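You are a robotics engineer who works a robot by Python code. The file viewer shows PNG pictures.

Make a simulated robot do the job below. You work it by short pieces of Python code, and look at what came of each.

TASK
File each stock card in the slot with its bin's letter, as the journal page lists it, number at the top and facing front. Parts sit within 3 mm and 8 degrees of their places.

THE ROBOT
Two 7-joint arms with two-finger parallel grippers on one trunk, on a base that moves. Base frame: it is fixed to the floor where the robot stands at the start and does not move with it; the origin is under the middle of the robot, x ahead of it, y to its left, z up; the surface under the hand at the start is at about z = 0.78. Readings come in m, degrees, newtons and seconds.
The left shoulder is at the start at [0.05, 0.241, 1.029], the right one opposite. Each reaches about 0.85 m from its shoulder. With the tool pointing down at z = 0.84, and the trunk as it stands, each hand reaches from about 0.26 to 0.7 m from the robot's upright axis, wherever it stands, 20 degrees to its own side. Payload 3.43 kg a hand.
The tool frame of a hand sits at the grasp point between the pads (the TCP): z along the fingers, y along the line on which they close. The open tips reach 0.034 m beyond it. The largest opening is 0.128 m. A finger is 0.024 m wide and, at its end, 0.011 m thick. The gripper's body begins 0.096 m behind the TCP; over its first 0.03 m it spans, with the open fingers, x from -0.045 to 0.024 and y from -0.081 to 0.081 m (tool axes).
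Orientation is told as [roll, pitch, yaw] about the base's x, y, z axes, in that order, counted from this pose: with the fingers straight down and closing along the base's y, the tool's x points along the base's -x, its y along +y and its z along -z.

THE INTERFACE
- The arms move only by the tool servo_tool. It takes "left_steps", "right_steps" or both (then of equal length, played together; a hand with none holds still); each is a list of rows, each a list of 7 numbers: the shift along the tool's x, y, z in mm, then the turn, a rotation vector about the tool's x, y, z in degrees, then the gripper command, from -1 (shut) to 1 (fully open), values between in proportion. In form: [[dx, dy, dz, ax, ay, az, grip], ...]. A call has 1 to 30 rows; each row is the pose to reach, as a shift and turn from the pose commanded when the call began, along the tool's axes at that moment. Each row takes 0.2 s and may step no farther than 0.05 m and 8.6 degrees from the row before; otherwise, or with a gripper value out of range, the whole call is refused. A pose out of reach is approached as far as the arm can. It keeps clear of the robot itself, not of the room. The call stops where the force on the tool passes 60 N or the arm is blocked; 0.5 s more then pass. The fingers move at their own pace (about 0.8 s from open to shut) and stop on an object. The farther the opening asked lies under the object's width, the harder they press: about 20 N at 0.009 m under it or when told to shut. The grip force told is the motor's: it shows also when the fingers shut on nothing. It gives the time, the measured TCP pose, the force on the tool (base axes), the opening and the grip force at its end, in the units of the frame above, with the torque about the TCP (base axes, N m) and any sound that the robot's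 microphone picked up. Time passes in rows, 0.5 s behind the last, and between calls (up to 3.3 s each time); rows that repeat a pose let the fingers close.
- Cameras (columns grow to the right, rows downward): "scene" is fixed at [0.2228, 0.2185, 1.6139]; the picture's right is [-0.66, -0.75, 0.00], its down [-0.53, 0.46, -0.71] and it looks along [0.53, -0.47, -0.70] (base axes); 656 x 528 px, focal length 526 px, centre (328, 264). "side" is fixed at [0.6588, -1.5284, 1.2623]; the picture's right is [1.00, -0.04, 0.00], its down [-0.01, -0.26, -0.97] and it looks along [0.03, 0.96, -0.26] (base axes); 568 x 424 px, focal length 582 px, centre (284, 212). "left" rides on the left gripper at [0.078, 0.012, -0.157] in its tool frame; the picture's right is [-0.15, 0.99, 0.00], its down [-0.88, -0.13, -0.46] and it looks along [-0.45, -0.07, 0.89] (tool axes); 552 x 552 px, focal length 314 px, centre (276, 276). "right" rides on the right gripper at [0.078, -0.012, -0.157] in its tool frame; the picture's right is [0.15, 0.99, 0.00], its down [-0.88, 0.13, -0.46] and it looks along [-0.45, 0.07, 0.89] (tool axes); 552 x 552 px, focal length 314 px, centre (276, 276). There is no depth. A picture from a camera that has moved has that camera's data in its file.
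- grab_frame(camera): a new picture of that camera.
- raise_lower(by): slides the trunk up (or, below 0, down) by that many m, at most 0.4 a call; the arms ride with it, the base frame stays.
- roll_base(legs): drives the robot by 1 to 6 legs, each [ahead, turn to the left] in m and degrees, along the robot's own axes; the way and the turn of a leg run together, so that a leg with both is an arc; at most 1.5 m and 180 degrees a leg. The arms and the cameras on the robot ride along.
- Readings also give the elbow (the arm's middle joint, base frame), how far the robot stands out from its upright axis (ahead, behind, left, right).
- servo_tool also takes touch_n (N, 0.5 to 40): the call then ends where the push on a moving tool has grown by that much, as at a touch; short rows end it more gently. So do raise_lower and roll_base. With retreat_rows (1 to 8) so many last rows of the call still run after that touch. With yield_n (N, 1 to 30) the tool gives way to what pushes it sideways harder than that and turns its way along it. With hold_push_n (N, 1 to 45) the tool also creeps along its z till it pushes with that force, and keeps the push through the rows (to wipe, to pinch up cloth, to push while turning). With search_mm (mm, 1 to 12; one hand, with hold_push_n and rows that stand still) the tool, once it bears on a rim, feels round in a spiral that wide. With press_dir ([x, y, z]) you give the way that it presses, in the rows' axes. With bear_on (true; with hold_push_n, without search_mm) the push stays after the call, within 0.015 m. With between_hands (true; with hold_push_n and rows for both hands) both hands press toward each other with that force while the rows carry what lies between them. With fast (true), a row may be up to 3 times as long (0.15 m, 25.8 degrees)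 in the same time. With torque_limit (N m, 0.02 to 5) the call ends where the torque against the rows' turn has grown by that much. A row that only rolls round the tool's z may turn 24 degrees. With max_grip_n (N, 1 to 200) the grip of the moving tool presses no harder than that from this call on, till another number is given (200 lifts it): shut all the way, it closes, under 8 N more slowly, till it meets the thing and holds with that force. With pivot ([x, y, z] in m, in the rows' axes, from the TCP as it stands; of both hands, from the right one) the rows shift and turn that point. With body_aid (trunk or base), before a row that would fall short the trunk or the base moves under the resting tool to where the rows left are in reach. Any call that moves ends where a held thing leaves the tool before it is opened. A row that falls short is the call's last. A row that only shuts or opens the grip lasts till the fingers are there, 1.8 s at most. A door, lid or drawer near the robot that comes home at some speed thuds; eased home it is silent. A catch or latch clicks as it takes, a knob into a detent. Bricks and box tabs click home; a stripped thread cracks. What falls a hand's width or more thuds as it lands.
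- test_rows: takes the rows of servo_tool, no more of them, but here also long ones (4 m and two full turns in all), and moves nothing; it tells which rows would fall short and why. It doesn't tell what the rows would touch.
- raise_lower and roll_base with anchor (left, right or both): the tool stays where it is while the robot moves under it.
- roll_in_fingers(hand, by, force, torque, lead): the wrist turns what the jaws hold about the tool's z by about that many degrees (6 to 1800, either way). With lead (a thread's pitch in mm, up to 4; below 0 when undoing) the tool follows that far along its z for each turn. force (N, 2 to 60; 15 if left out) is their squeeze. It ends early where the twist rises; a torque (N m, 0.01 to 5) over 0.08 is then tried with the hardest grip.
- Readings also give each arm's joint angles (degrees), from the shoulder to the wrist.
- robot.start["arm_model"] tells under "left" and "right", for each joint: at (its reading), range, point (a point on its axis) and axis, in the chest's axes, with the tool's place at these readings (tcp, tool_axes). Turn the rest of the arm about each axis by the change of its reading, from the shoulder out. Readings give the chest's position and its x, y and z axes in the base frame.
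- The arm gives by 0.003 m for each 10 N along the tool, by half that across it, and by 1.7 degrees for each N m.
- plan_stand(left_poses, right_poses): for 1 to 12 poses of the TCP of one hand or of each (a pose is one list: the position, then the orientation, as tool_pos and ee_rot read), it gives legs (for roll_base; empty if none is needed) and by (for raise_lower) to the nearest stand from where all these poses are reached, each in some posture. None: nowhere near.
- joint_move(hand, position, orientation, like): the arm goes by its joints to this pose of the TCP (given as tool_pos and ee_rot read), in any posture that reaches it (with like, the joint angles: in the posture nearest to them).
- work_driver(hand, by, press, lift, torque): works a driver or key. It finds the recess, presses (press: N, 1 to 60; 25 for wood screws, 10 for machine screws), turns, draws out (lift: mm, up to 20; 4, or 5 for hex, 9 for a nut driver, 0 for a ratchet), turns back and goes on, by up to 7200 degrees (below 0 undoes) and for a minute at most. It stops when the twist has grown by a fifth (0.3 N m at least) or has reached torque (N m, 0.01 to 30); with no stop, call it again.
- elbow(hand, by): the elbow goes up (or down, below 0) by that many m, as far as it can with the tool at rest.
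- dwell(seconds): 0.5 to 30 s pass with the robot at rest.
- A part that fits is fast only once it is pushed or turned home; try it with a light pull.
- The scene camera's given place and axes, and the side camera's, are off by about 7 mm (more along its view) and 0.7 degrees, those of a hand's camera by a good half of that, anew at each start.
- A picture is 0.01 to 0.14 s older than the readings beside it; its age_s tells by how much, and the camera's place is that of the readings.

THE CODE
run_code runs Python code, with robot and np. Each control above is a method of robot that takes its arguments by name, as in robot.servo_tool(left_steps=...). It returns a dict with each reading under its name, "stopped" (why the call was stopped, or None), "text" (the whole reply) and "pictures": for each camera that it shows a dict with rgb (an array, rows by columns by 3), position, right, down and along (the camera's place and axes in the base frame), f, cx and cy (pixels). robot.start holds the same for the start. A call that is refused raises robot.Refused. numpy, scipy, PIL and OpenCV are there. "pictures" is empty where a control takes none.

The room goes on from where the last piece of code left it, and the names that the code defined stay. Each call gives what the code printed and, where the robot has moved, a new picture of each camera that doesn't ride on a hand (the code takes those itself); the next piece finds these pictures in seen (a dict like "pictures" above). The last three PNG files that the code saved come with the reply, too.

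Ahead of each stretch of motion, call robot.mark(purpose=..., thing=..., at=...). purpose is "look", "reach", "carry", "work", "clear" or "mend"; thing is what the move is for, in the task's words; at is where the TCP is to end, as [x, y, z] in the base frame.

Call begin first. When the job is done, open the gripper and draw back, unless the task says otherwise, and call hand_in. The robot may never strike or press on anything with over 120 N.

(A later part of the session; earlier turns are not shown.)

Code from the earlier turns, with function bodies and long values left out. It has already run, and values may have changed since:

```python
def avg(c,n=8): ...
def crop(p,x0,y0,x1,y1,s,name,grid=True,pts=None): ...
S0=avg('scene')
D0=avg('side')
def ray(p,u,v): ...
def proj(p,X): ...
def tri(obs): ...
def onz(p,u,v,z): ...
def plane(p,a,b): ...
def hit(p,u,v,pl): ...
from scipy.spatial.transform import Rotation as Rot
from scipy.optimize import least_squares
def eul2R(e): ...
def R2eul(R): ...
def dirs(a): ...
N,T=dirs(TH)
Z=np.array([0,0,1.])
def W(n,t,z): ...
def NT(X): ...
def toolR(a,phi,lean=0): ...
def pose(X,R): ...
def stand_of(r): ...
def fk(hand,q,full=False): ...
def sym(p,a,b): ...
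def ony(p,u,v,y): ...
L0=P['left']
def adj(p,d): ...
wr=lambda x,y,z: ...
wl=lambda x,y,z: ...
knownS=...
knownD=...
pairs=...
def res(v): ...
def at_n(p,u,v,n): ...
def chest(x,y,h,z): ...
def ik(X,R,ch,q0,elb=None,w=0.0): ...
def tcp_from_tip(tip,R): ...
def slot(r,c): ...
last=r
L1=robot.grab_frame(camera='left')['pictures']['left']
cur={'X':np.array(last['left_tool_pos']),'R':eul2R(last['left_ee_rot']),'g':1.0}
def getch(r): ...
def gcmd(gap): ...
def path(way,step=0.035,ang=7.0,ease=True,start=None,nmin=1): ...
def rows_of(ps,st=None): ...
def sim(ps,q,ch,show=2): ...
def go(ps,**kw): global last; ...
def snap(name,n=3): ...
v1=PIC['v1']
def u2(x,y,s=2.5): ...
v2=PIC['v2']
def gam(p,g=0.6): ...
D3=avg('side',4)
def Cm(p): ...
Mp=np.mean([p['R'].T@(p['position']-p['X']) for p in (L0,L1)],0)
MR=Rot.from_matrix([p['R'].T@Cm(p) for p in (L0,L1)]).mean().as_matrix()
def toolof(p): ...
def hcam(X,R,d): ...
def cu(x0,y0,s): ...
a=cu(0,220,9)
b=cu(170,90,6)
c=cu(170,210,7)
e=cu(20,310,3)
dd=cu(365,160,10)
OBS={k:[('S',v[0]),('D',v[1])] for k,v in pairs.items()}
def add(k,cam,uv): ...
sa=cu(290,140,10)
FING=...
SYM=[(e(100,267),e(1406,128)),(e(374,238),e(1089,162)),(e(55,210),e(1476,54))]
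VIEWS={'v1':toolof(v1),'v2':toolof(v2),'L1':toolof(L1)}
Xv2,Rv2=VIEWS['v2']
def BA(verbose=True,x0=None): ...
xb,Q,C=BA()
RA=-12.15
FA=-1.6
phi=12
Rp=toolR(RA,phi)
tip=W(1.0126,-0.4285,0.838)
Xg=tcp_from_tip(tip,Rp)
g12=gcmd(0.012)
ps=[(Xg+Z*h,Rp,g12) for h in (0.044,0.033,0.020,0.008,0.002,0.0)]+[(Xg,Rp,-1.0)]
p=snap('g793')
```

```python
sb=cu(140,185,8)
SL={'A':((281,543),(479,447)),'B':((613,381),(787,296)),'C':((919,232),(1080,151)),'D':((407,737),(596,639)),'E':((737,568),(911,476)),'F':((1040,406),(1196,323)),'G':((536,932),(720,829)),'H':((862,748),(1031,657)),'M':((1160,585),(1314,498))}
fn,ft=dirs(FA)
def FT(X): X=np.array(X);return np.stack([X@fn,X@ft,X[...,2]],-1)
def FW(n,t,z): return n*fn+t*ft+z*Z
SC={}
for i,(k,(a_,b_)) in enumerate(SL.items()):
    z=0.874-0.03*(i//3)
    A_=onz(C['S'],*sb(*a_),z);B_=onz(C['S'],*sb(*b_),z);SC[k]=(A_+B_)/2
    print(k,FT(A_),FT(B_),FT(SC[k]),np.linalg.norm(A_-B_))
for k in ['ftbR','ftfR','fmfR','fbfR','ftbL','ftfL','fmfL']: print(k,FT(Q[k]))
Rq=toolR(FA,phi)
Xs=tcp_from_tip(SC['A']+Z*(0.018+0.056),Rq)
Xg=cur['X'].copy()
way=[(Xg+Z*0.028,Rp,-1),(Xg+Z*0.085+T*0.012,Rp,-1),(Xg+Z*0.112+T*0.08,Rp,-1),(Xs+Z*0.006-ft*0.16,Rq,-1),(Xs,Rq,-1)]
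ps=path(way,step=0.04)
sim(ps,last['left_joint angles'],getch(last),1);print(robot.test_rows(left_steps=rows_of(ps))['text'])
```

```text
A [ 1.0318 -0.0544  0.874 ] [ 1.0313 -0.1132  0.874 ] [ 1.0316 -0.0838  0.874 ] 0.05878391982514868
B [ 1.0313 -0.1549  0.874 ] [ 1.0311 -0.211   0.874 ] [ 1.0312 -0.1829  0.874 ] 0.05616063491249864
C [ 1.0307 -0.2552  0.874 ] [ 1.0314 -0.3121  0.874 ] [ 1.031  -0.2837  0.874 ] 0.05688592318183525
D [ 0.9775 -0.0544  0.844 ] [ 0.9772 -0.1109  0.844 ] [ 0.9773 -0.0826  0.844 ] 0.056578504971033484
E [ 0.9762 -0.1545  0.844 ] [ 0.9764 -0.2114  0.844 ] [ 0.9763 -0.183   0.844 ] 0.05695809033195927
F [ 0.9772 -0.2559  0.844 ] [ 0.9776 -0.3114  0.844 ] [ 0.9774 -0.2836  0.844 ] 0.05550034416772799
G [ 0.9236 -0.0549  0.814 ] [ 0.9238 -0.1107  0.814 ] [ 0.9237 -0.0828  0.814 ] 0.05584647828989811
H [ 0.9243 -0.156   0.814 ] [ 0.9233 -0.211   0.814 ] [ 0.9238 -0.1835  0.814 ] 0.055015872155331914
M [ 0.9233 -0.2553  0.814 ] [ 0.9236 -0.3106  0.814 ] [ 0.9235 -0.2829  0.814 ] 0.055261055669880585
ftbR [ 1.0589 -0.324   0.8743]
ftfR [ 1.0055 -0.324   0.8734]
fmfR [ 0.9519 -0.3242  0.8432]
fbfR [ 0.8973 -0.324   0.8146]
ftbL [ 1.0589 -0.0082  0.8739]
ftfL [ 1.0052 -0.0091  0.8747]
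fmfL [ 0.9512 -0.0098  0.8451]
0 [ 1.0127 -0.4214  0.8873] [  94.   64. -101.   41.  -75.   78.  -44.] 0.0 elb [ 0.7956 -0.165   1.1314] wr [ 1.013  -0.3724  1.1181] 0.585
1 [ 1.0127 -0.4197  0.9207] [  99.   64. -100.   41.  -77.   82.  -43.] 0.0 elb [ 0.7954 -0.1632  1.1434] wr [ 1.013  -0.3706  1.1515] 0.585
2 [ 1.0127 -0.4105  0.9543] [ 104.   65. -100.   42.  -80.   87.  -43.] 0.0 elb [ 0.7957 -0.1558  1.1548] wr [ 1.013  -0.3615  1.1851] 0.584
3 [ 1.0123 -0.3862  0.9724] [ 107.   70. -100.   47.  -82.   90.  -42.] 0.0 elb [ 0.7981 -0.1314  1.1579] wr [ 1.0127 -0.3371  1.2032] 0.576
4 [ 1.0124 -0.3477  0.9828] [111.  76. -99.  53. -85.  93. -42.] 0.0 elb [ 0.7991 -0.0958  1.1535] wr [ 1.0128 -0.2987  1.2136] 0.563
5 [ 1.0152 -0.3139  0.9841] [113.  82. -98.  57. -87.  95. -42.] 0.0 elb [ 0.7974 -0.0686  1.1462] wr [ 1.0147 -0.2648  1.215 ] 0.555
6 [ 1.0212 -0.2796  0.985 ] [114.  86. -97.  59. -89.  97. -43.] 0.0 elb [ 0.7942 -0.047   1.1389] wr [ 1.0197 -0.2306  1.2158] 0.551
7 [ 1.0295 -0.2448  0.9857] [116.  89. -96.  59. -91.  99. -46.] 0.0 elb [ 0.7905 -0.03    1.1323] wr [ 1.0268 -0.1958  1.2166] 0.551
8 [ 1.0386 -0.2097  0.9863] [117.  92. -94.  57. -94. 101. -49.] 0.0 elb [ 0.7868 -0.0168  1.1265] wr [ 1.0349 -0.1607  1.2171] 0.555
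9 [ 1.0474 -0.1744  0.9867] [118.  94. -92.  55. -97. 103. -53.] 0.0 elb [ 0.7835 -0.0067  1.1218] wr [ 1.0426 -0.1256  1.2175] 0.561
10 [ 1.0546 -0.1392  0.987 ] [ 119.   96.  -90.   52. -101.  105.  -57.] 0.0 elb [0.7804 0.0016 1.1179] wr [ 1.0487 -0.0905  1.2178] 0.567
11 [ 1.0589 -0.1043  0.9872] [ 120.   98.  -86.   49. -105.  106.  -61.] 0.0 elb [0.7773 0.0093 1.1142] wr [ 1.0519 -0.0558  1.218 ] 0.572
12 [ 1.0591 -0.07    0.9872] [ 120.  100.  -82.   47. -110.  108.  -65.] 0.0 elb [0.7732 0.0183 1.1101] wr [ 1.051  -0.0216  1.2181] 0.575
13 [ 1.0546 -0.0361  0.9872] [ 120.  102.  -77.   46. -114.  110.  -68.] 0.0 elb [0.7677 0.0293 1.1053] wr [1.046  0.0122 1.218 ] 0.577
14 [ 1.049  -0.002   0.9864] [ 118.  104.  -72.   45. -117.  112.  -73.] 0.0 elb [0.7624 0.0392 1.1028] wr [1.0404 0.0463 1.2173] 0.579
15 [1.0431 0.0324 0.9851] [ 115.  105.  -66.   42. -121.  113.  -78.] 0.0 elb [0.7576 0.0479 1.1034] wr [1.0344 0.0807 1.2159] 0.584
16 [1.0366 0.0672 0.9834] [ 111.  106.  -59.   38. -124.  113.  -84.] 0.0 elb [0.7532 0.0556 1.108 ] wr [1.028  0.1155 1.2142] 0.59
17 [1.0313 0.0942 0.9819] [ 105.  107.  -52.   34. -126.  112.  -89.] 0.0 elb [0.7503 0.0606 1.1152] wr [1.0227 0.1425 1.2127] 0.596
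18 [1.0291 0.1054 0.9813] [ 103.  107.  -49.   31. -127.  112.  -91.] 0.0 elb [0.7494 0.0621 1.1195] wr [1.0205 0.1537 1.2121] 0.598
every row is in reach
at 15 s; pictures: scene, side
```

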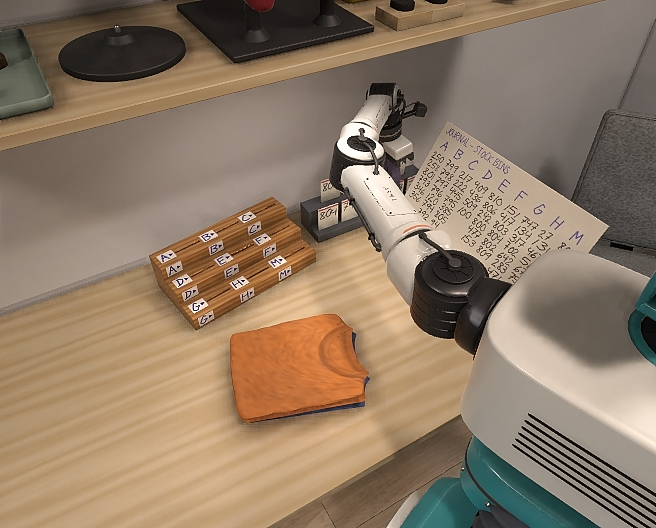

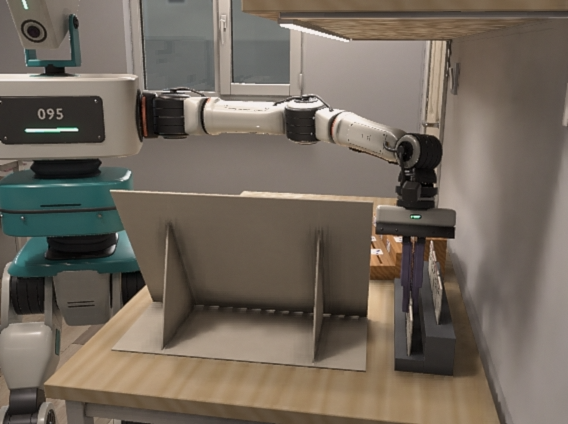

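```python
SC={k:FW(1.032-0.054*(i//3),-0.0835-0.1*(i%3),0.874-0.03*(i//3)) for i,k in enumerate('ABCDEFGHM')}
Xs=tcp_from_tip(SC['A']+Z*(0.016+0.056),Rq)
way=[(Xg+Z*0.028,Rp,-1),(Xg+Z*0.085+T*0.012,Rp,-1),(Xg+Z*0.110+T*0.08,Rp,-1),(Xs+Z*0.005-T*0.10,Rq,-1),(Xs,Rq,-1)]
ps=path(way,step=0.042)
print(len(ps),robot.test_rows(left_steps=rows_of(ps))['text'])
robot.mark(purpose='carry',thing='stock card 793',at=list(map(float,Xs)))
go(ps);p=snap('hA');print(FT(toolof(p)[0]),FT(cur['X']))
crop(gam(p),200,130,350,300,7,'a.png')
Dh=avg('side',4);crop(gam(Dh,.8),370,120,460,250,10,'b.png')
```

```text
18 every row is in reach
t 18.8 stop None NT [1.0297 0.1081 0.9795] err mm [0.3 2.4 0.2] deg [ 0.08  0.11 -0.22] F [-0.4 -0.3  0.1] gap 0.0017 19.6
   q [85.3, 111.1, -60.3, 29.9, -99.2, 104.1, -89.4] elb [0.74   0.0745 1.1454] chest [0.2115, -0.188, 1.1279] {"left joints allow a turn about the tool's z of": [80.0, -260.0]}
[ 1.0353 -0.0758  0.9793] [ 1.032  -0.0764  0.9793]
side noise 1.0858519824609525
at 19 s; pictures: scene, side, l.png, a.png, b.png
```

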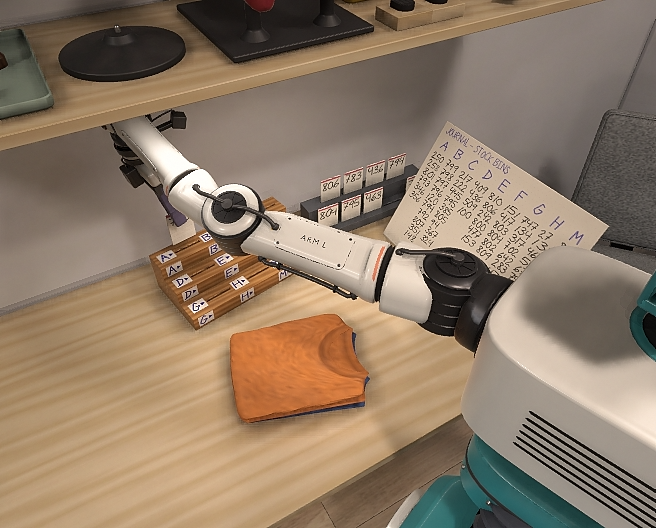

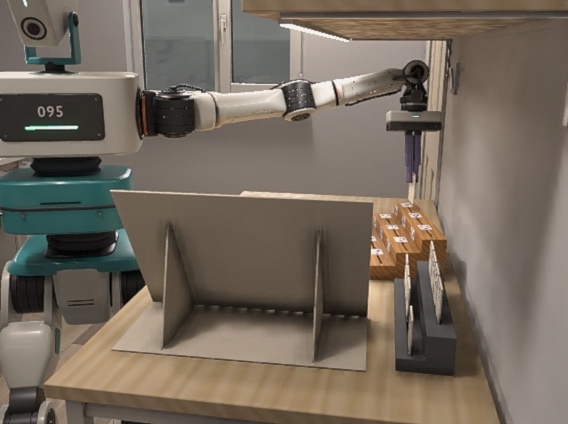

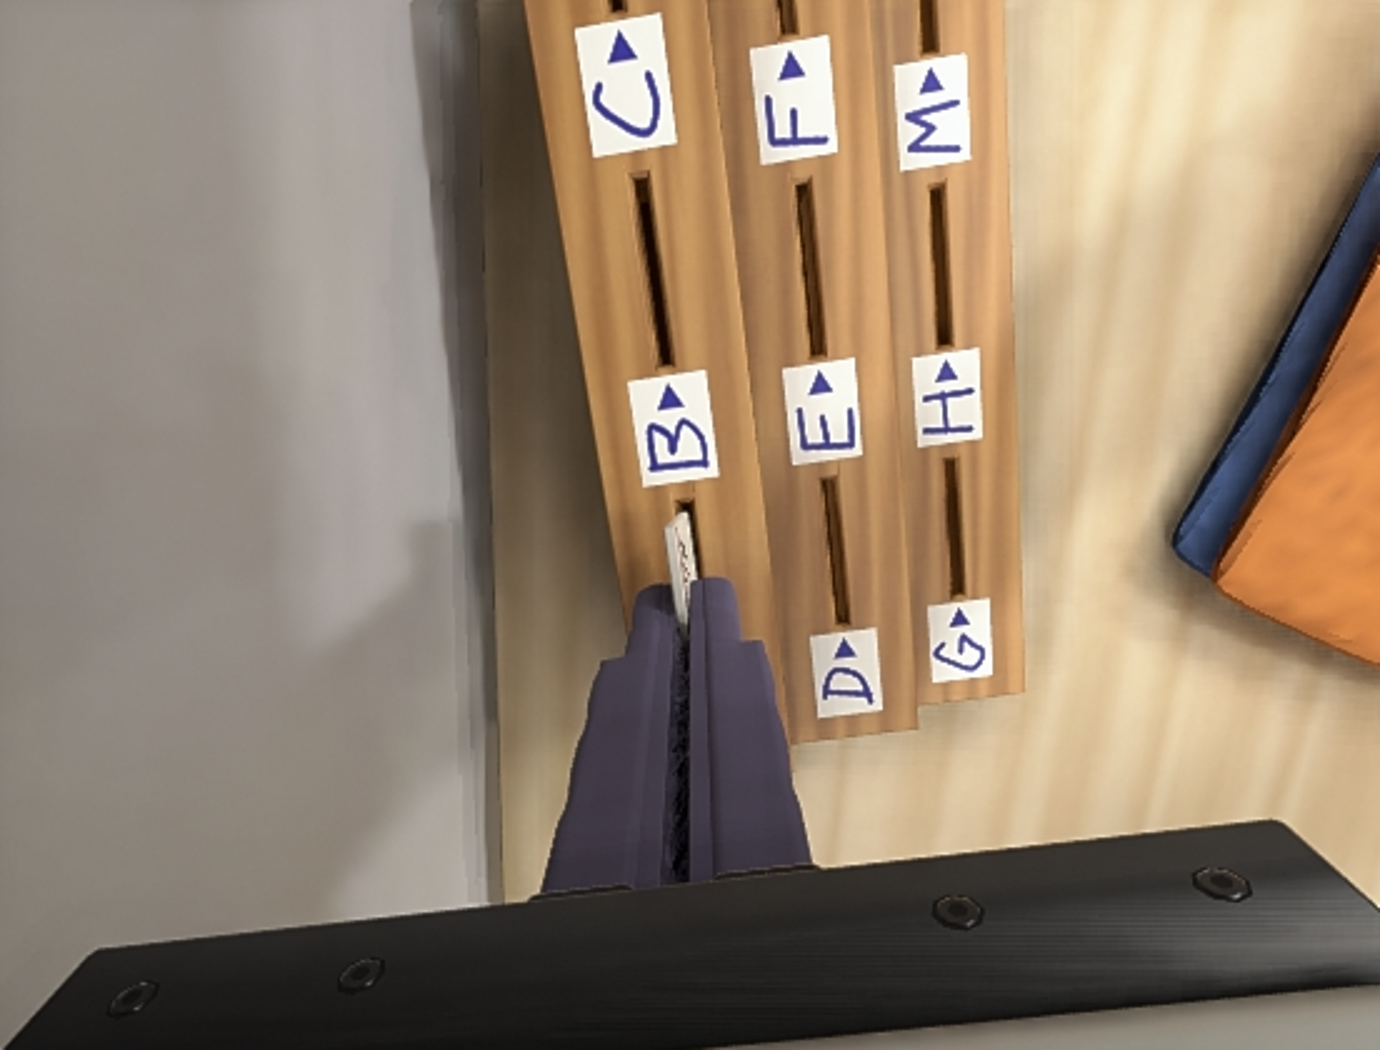

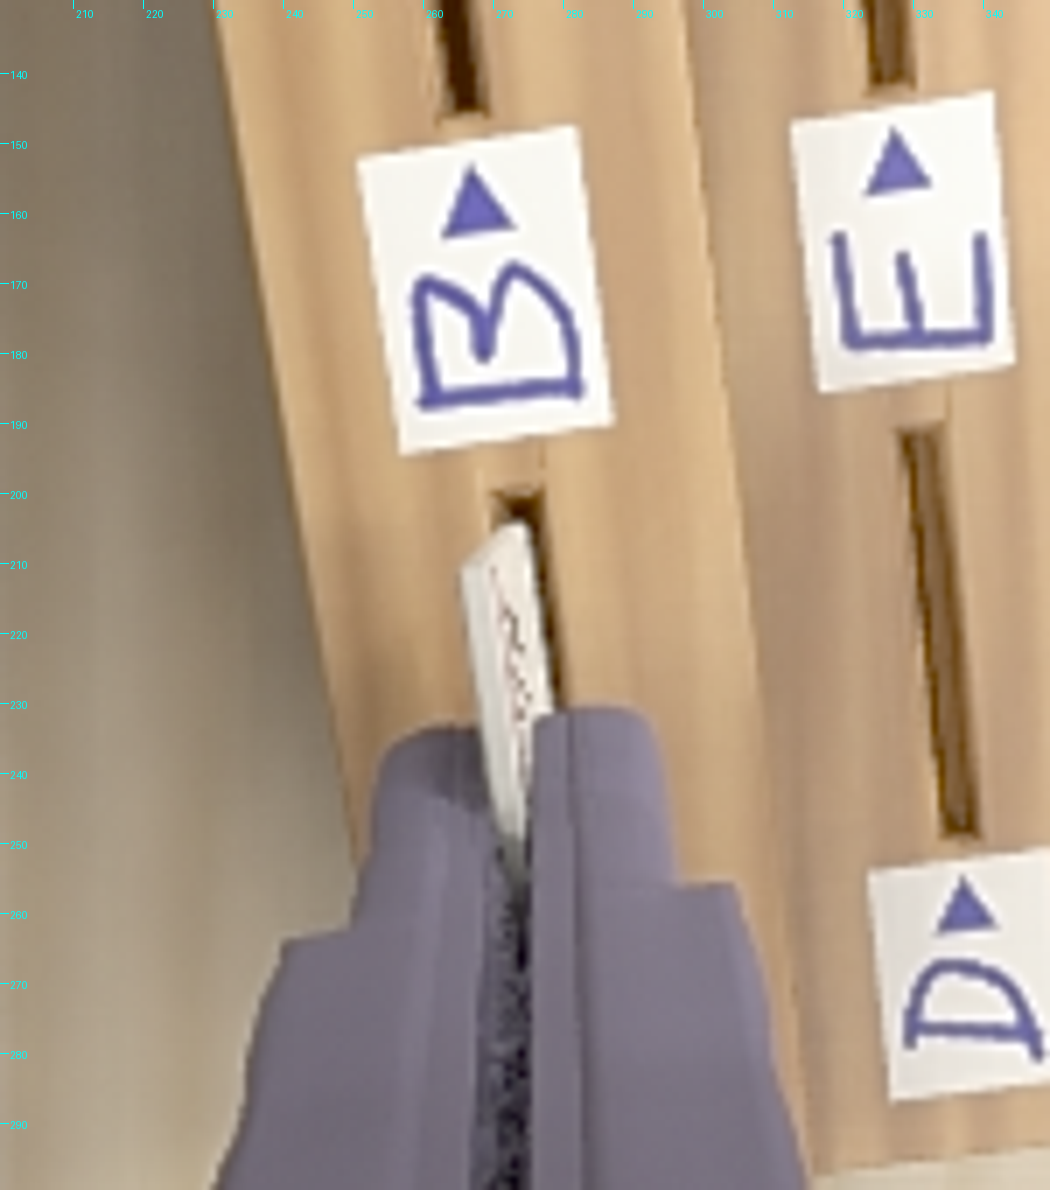

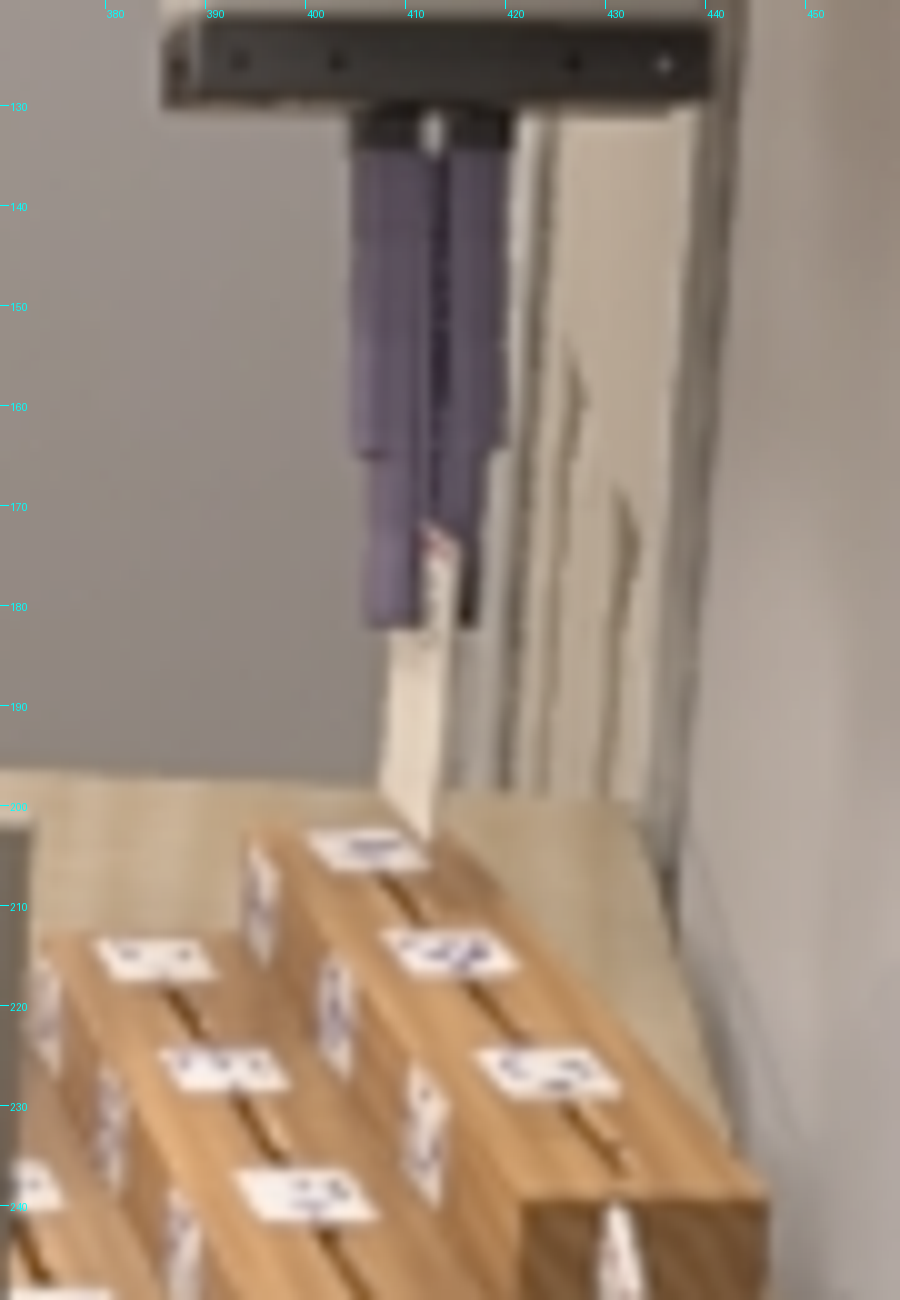

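```python
from scipy.ndimage import map_coordinates, gaussian_filter
HD=xb[12:18].copy()
H0=hcam(np.zeros(3),np.eye(3),HD)
Rf=np.stack([fn,ft,Z],1)
GEO=dict(hn=.013,ht=.018,dn=.054,dz=.030,dt=.1)
def labc(i,g): return np.array([1.032-g['dn']*(i//3),-0.0835+0.05-g['dt']*(i%3),0.874-g['dz']*(i//3)+0.0003])
def lab_samples(g):
    out=[]
    for i in range(9):
        c=labc(i,g)
        for s in np.linspace(-.8,.8,9):
            for sg in(-1,1):
                out.append(np.r_[c+[sg*g['hn'],s*g['ht'],0],sg,0,0]);out.append(np.r_[c+[s*g['hn'],sg*g['ht'],0],0,sg,0])
    return np.array(out)
def camF(X,R,w):
    return hcam(X+Rf@w[:3]/1000,Rot.from_rotvec(Rf@np.radians(w[3:6])).as_matrix()@R,HD)
def fitfile(p,X,R,free=False,verbose=True,skip=()):
    im=p['rgb'];bl=im[...,2];w=np.zeros(6);g=dict(GEO)
    for rad in (5,3,2):
        S=lab_samples(g);cam=camF(X,R,w)
        uv=proj(cam,S[:,:3]@Rf.T);nn=proj(cam,(S[:,:3]+S[:,3:]*.001)@Rf.T)-uv;tt=proj(cam,(S[:,:3]+S[:,[4,3,5]]*.001)@Rf.T)-uv
        tt/=np.linalg.norm(tt,axis=1)[:,None];n2=tt[:,::-1]*[1,-1];n2*=np.sign((n2*nn).sum(1))[:,None]
        ss=np.arange(-rad-2,rad+2.01,.25);idx=[];tg=[]
        for j in range(len(S)):
            if j//36 in skip or not(8<uv[j,0]<544 and 8<uv[j,1]<335): continue
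            q=uv[j]+ss[:,None]*n2[j];pr=map_coordinates(bl,q[:,::-1].T,order=1);rd=map_coordinates(im[...,0],q[:,::-1].T,order=1)
            dv=pr[:-8]-pr[8:];dv=np.where((rd[8:]-pr[8:]>35)&(rd[:-8]-pr[:-8]<45)&(rd[:-8]>120),dv,0);k=np.argmax(dv)
            if dv[k]<35 or k<2 or k>len(dv)-3: continue
            hi,lo=pr[k-2],pr[k+10];seg=pr[k:k+9];mid=(hi+lo)/2
            m=np.where((seg[:-1]>=mid)&(seg[1:]<mid))[0]
            if len(m)==0: continue
            m=m[0];s0=ss[k+m]+.25*(seg[m]-mid)/(seg[m]-seg[m+1])
            idx.append(j);tg.append(uv[j]+s0*n2[j])
        idx=np.array(idx);tg=np.array(tg)
        def f(v):
            gg=dict(g)
            if free: gg.update(hn=v[6]/1000,ht=v[7]/1000,dn=v[8]/1000,dz=v[9]/1000)
            Sx=lab_samples(gg)[idx] if free else S[idx]
            f.g=gg
            e=((proj(camF(X,R,v),Sx[:,:3]@Rf.T)-tg)*n2[idx]).sum(1)
            r=[e/.4,v[:3]/3,v[3:6]/.25]
            if free: r.append([(v[8]-54)/.4,(v[9]-30)/.5])
            return np.concatenate(r)
        v=np.r_[w,[g[k]*1000 for k in('hn','ht','dn','dz')]] if free else w
        s=least_squares(f,v,loss='soft_l1');f(s.x);w=s.x[:6];g=f.g
    if verbose: print('edges',len(idx),np.bincount(idx//36,minlength=9),'rms px',round(float(np.sqrt(np.mean(s.fun[:len(idx)]**2))*.4),2),'w',np.round(w,2),g if free else '')
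    return w,g,camF(X,R,w),tg
w,g,cam,tg=fitfile(p,cur['X'],cur['R'],free=True)
ca=cu(200,130,7)
print('slot A right end',FT(onz(cam,*ca(517,487),.874)),'slot D',FT(onz(cam,*ca(920,425),.844)),FT(onz(cam,*ca(962,841),.844)),'slot B left',FT(onz(cam,*ca(466,120),.874)))
# card corners: ray against the gripper's mid plane is weak, so use heights from the side camera
db=cu(370,120,10)
Xt=cur['X']+Rf@w[:3]/1000;Rt=Rot.from_rotvec(Rf@np.radians(w[3:6])).as_matrix()@cur['R']
for nm,uh,us in [('top R',ca(472,567),db(450,540)),('bot R',ca(517,521),db(426,840))]:
    Pp,e=tri([(cam,*uh),(C['D'],*us)]);print(nm,FT(Pp),e,'tool',Rt.T@(Pp-Xt))
print('tip',FT(Xt+Rt[:,2]*.034))
crop(p,200,0,420,310,5,'a.png',pts=tg)
```

```text
edges 283 [ 0 36 31 36 36 36 36 36 36] rms px 0.12 w [-0.28  3.75 -1.6  -0.19  0.07  0.04] {'hn': np.float64(0.01311479035077005), 'ht': np.float64(0.017126507219185228), 'dn': np.float64(0.05391192053328809), 'dz': np.float64(0.030124935204725426), 'dt': 0.1}
slot A right end [ 1.0316 -0.1106  0.874 ] slot D [ 0.9781 -0.1105  0.844 ] [ 0.9776 -0.0533  0.844 ] slot B left [ 1.0317 -0.153   0.874 ]
top R [ 1.0319 -0.1069  0.9726] [array([-0.1, -0. ]), array([-0.,  0.])] tool [ 0.0323 -0.0002  0.0122]
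bot R [ 1.031  -0.1073  0.8965] [array([0.2, 0. ]), array([0.1, 0. ])] tool [0.0167 0.0006 0.0866]
tip [ 1.0317 -0.0799  0.9444]
at 19 s; pictures: a.png
```

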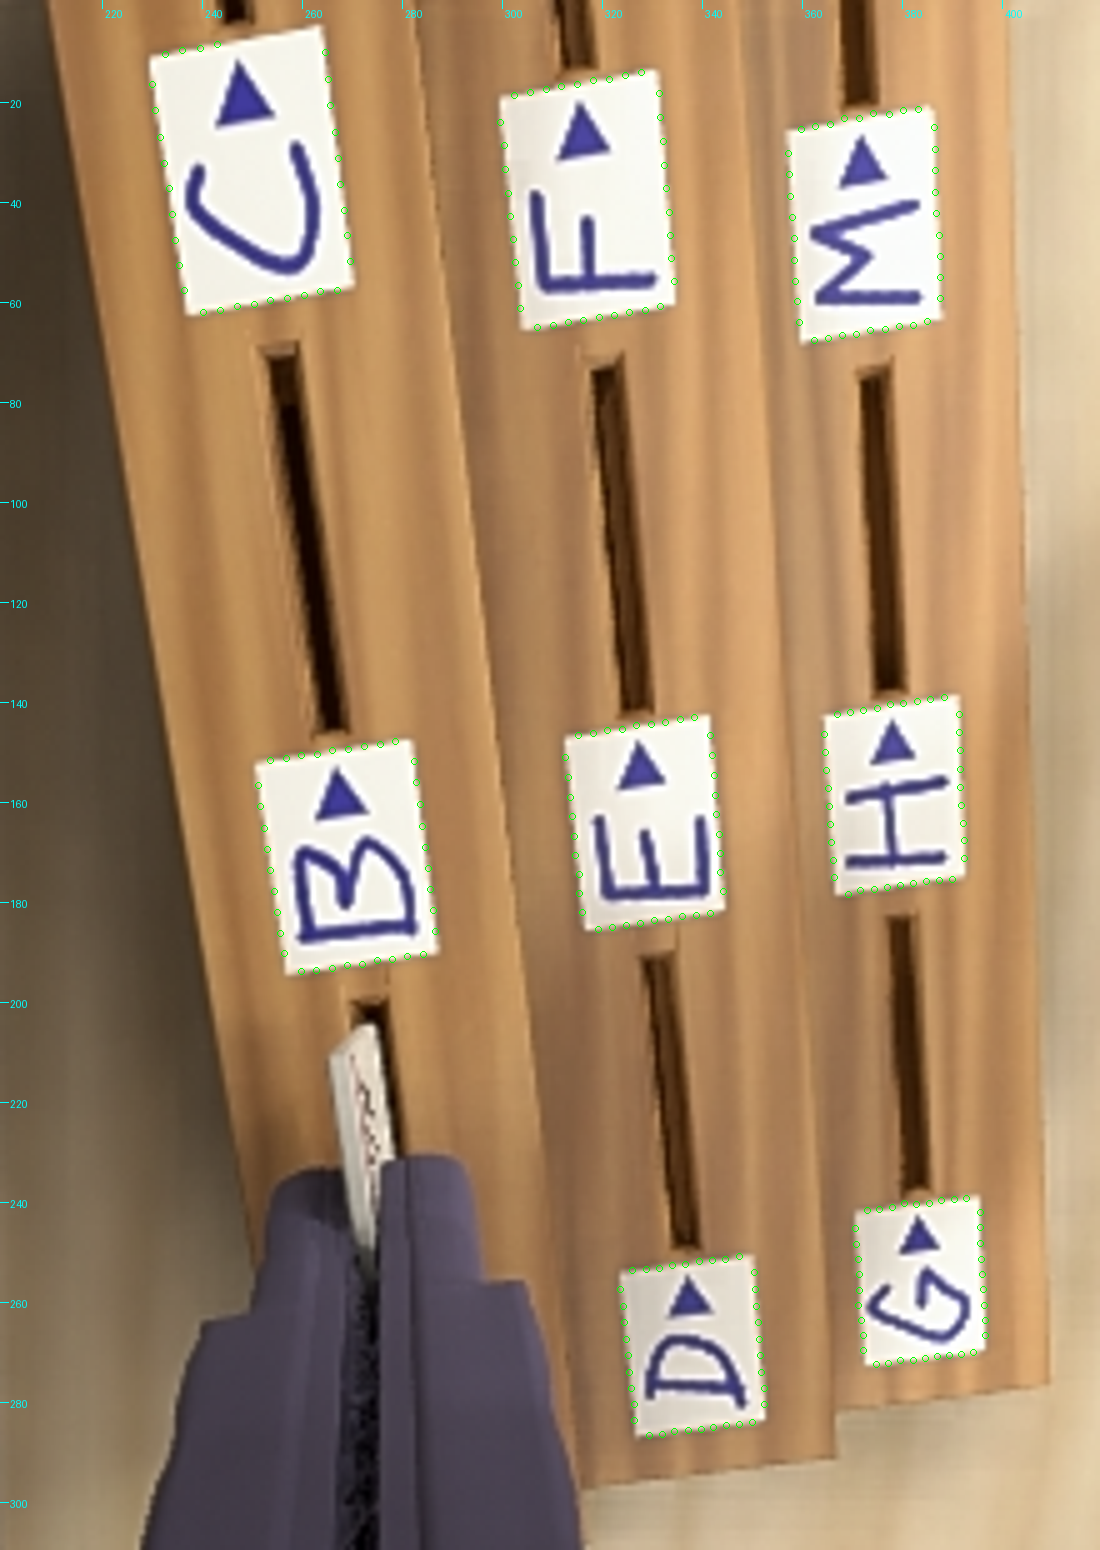

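```python
GEO.update(hn=.0131,ht=.0171,dn=.054,dz=.030)
def labc(i,g): return np.array([1.032-g['dn']*(i//3),-0.0835+0.048-g['dt']*(i%3),0.874-g['dz']*(i//3)+0.0003])
X0=cur['X']+fn*0.0006-ft*0.0012;Rc=cur['R']
hs=[.005,.010,.015,.019,.023,.027,.031,.034]+list(np.arange(.036,.0541,.002))
ps=[(X0-Z*h,Rc,-1.0) for h in hs]
robot.mark(purpose='carry',thing='stock card 793',at=list(map(float,X0-Z*0.04)))
r=go(ps,touch_n=3.0);print(r['text'])
p=snap('iA');w,g,cam,tg=fitfile(p,cur['X'],Rc)
print('tool in file frame',FT(cur['X']+Rf@w[:3]/1000),'commanded hover',FT(X0))
Dh=avg('side',4);crop(gam(Dh,.8),370,120,460,250,10,'b.png')
crop(gam(p),200,130,350,300,7,'a.png')
```

```text
t 20.7 stop stopped in row 7 (left hand): the force on the tool changed by as much as was asked; the commanded pose now lies on the row's line, as far along as the tool got NT [1.0295 0.1041 0.9567] err mm [-0.7 -0.5 31.4] deg [ 0.18  0.13 -0.22] F [ 0.3  0.1 -0.2] gap 0.0017 19.8
   q [91.6, 112.6, -68.3, 33.6, -97.8, 101.9, -87.7] elb [0.7344 0.0795 1.1323] chest [0.2115, -0.188, 1.1279] {"left joints allow a turn about the tool's z of": [80.0, -260.0], 'stopped in row 7 (left hand)': "the force on the tool changed by as much as was asked; the commanded pose now lies on the row's line, as far along as the tool got"}
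t: 20.7
left_tool_pos: [1.0292, -0.1068, 0.9567]
left_ee_rot: [0.1, 11.8, 88.2]
left_wrist_force: [0.3, 0.0, -0.2]
left_wrist_torque: [-0.01, 0.0, 0.01]
left_finger_gap: 0.0017
left_gripper_force: 19.8
left_joint angles: [91.6, 112.6, -68.3, 33.6, -97.8, 101.9, -87.7]
left_elbow: [0.7353, -0.0711, 1.1323]
right_tool_pos: [-0.0919, -0.5956, 1.2154]
right_ee_rot: [-0.1, 0.1, -82.8]
right_wrist_force: [0.7, 0.6, -0.1]
right_wrist_torque: [-0.03, 0.04, 0.0]
right_finger_gap: 0.128
right_gripper_force: 0.1
right_joint angles: [-10.4, 133.7, 37.7, 88.0, -45.1, 108.4, -155.3]
right_elbow: [-0.2283, -0.3521, 1.3462]
left joints allow a turn about the tool's z of: [80.0, -260.0]
trunk travel left (down, up): [-0.299, 0.102]
robot x, y, heading: [0.2127, -0.1884, -83.1]
stands out: [0.411, 0.28, 0.893, 0.53]
chest position: [0.2115, -0.188, 1.1279]
chest axes: [[0.1249, -0.9922, 0.0001], [0.9922, 0.1249, 0.0001], [-0.0001, 0.0001, 1.0]]
stopped in row 7 (left hand): the force on the tool changed by as much as was asked; the commanded pose now lies on the row's line, as far along as the tool got
edges 267 [ 0 36 24 36 36 27 36 36 36] rms px 0.11 w [-0.35  0.13 -0.77 -0.07  0.2   0.05] 
tool in file frame [ 1.0314 -0.0779  0.9559] commanded hover [ 1.0326 -0.0776  0.9793]
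side noise 1.082347623900183
at 21 s; pictures: scene, side, l.png, b.png, a.png
```

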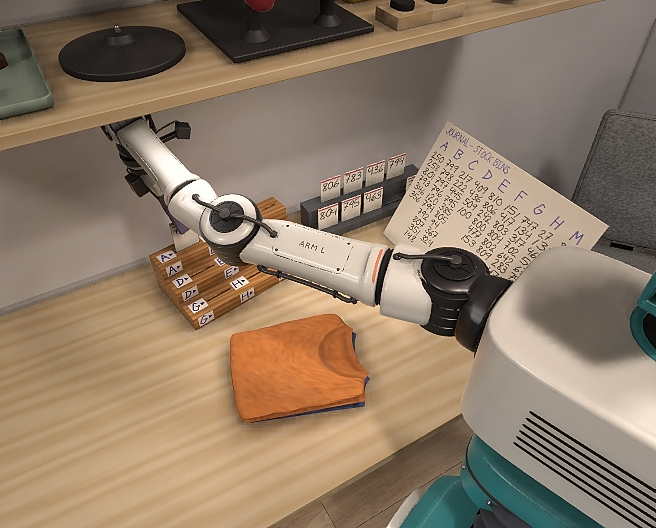

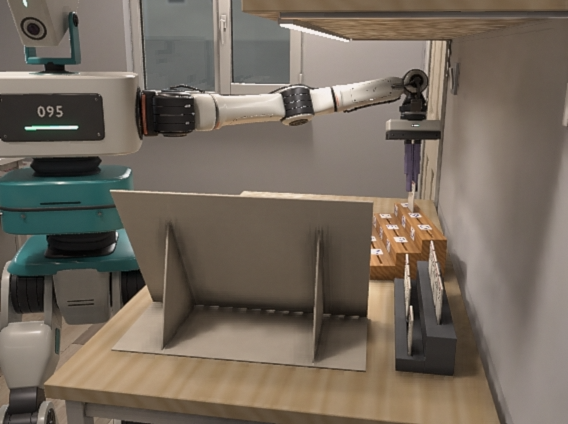

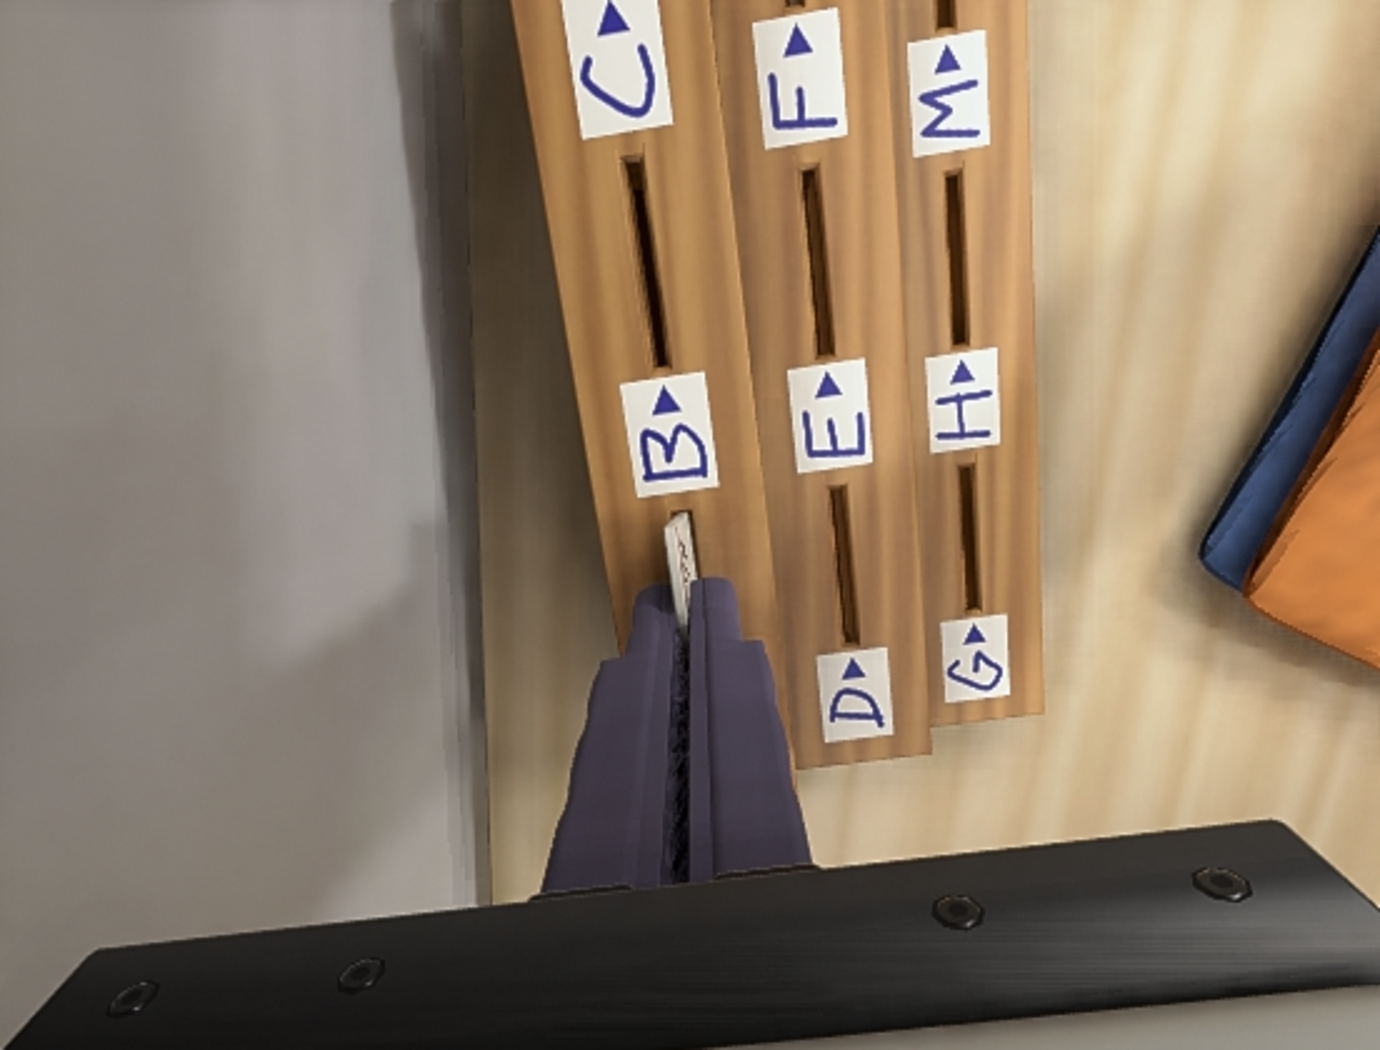

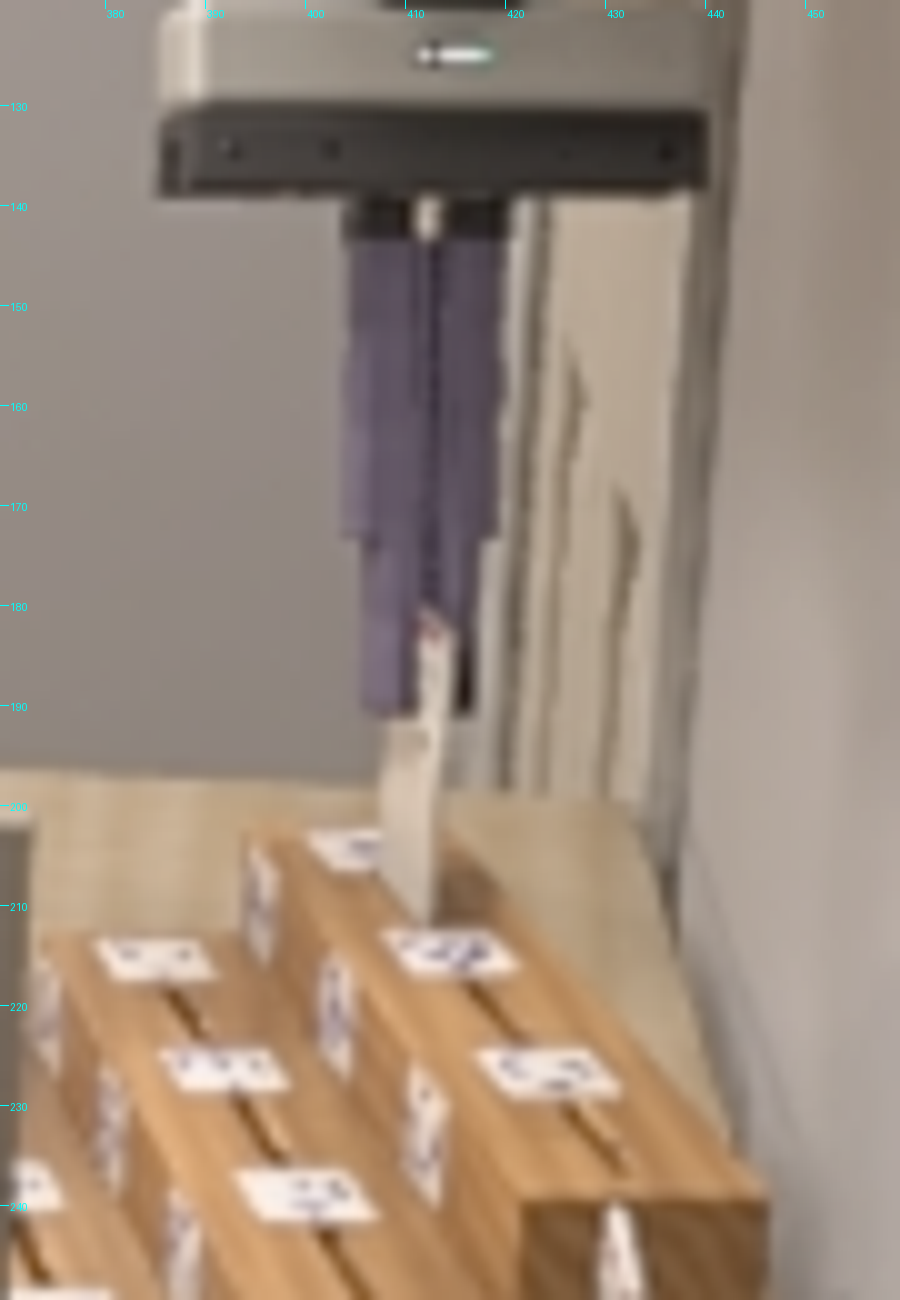

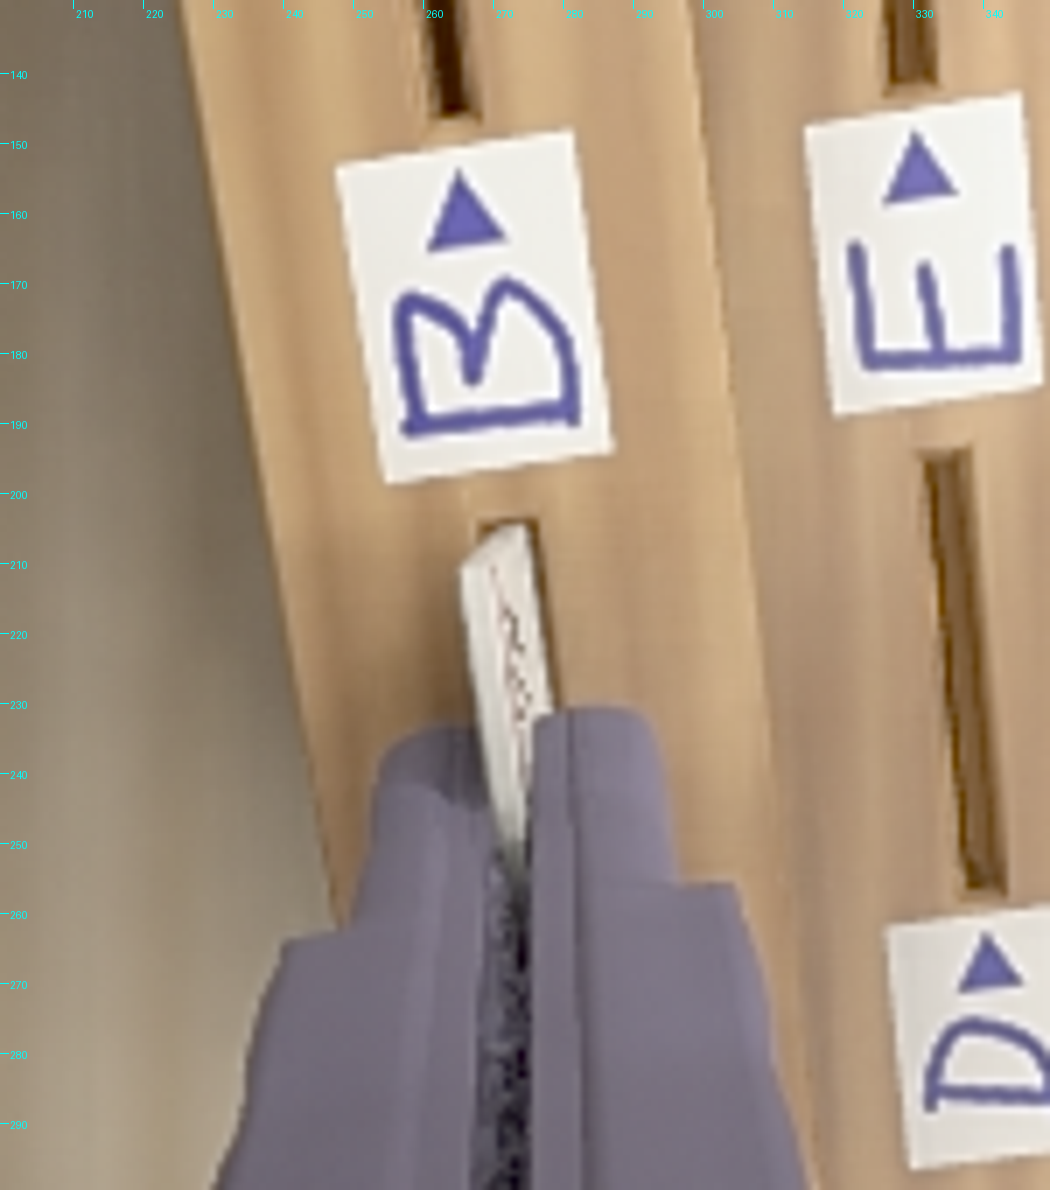

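```python
def go(ps,**kw):
    global last
    rows=rows_of(ps);st=dict(cur)
    r=robot.servo_tool(left_steps=rows,**kw);last=r
    Xm=np.array(r['left_tool_pos']);Rm=eul2R(r['left_ee_rot'])
    if r['stopped'] is None:
        cur.update(X=np.array(ps[-1][0]),R=ps[-1][1],g=ps[-1][2])
    else:
        import re
        k=int(re.search(r'row (\d+)',r['stopped']).group(1))-1
        pl=[st['X']]+[q[0] for q in ps];best=None
        for j in range(k+1):
            d=pl[j+1]-pl[j];s=np.clip((Xm-pl[j])@d/max(d@d,1e-12),0,1);Y=pl[j]+s*d
            if best is None or np.linalg.norm(Y-Xm)<best[0]: best=(np.linalg.norm(Y-Xm),Y,j)
        cur.update(X=best[1],R=ps[best[2]][1],g=ps[k][2])
    extra={k:v for k,v in r.items() if k not in robot.start and 'allow' not in k and 'stopped' not in k}
    print('t',r['t'],'stop',r['stopped'],'\n   NT',NT(Xm),'FT',FT(Xm),'err(FT) mm',np.round(FT(Xm-cur['X'])*1000,1),'deg',np.round(FT(np.degrees(Rot.from_matrix(Rm@cur['R'].T).as_rotvec())),2),'F',np.round(FT(np.array(r['left_wrist_force'])),1),'gap',r['left_finger_gap'],r['left_gripper_force'])
    print('   q',r['left_joint angles'],'elb',NT(np.array(r['left_elbow'])),'chest z',r['chest position'][2],extra)
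    return r
cur.update(X=X0-Z*0.0226,R=Rc)
X1=cur['X']+ft*0.0017+fn*0.0004
hs=[-0.0003,0.001,.003,.006,.009,.012]+list(np.arange(.014,.0321,.002))
ps=[(X1-Z*h,Rc,-1.0) for h in hs]
robot.mark(purpose='carry',thing='stock card 793',at=list(map(float,X1-Z*0.018)))
r=go(ps,touch_n=6.0)
p=snap('iA2');w,g,cam,tg=fitfile(p,cur['X'],Rc)
print('tool in file frame',FT(cur['X']+Rf@w[:3]/1000),'commanded',FT(cur['X']))
Dh=avg('side',4);crop(gam(Dh,.8),370,120,460,250,10,'b.png')
crop(gam(p),200,130,350,300,7,'a.png')
```

```text
t 23.9 stop stopped in row 14 (left hand): the force on the tool changed by as much as was asked; the commanded pose now lies on the row's line, as far along as the tool got 
   NT [1.0303 0.1071 0.9344] FT [ 1.0331 -0.0753  0.9344] err(FT) mm [0.1 0.6 0. ] deg [-0.  -0.  -0.2] F [-0.4  1.3  2.7] gap 0.0017 20.5
   q [96.0, 113.3, -74.9, 34.1, -96.5, 99.2, -88.1] elb [0.7307 0.0845 1.1228] chest z 1.1279 {}
edges 240 [ 0 36 16 36 36 20 36 36 24] rms px 0.12 w [-0.71 -0.41 -1.71 -0.21  0.12  0.08] 
tool in file frame [ 1.0323 -0.0763  0.9327] commanded [ 1.033  -0.0759  0.9344]
side noise 1.084542443656283
at 24 s; pictures: scene, side, l.png, b.png, a.png
```

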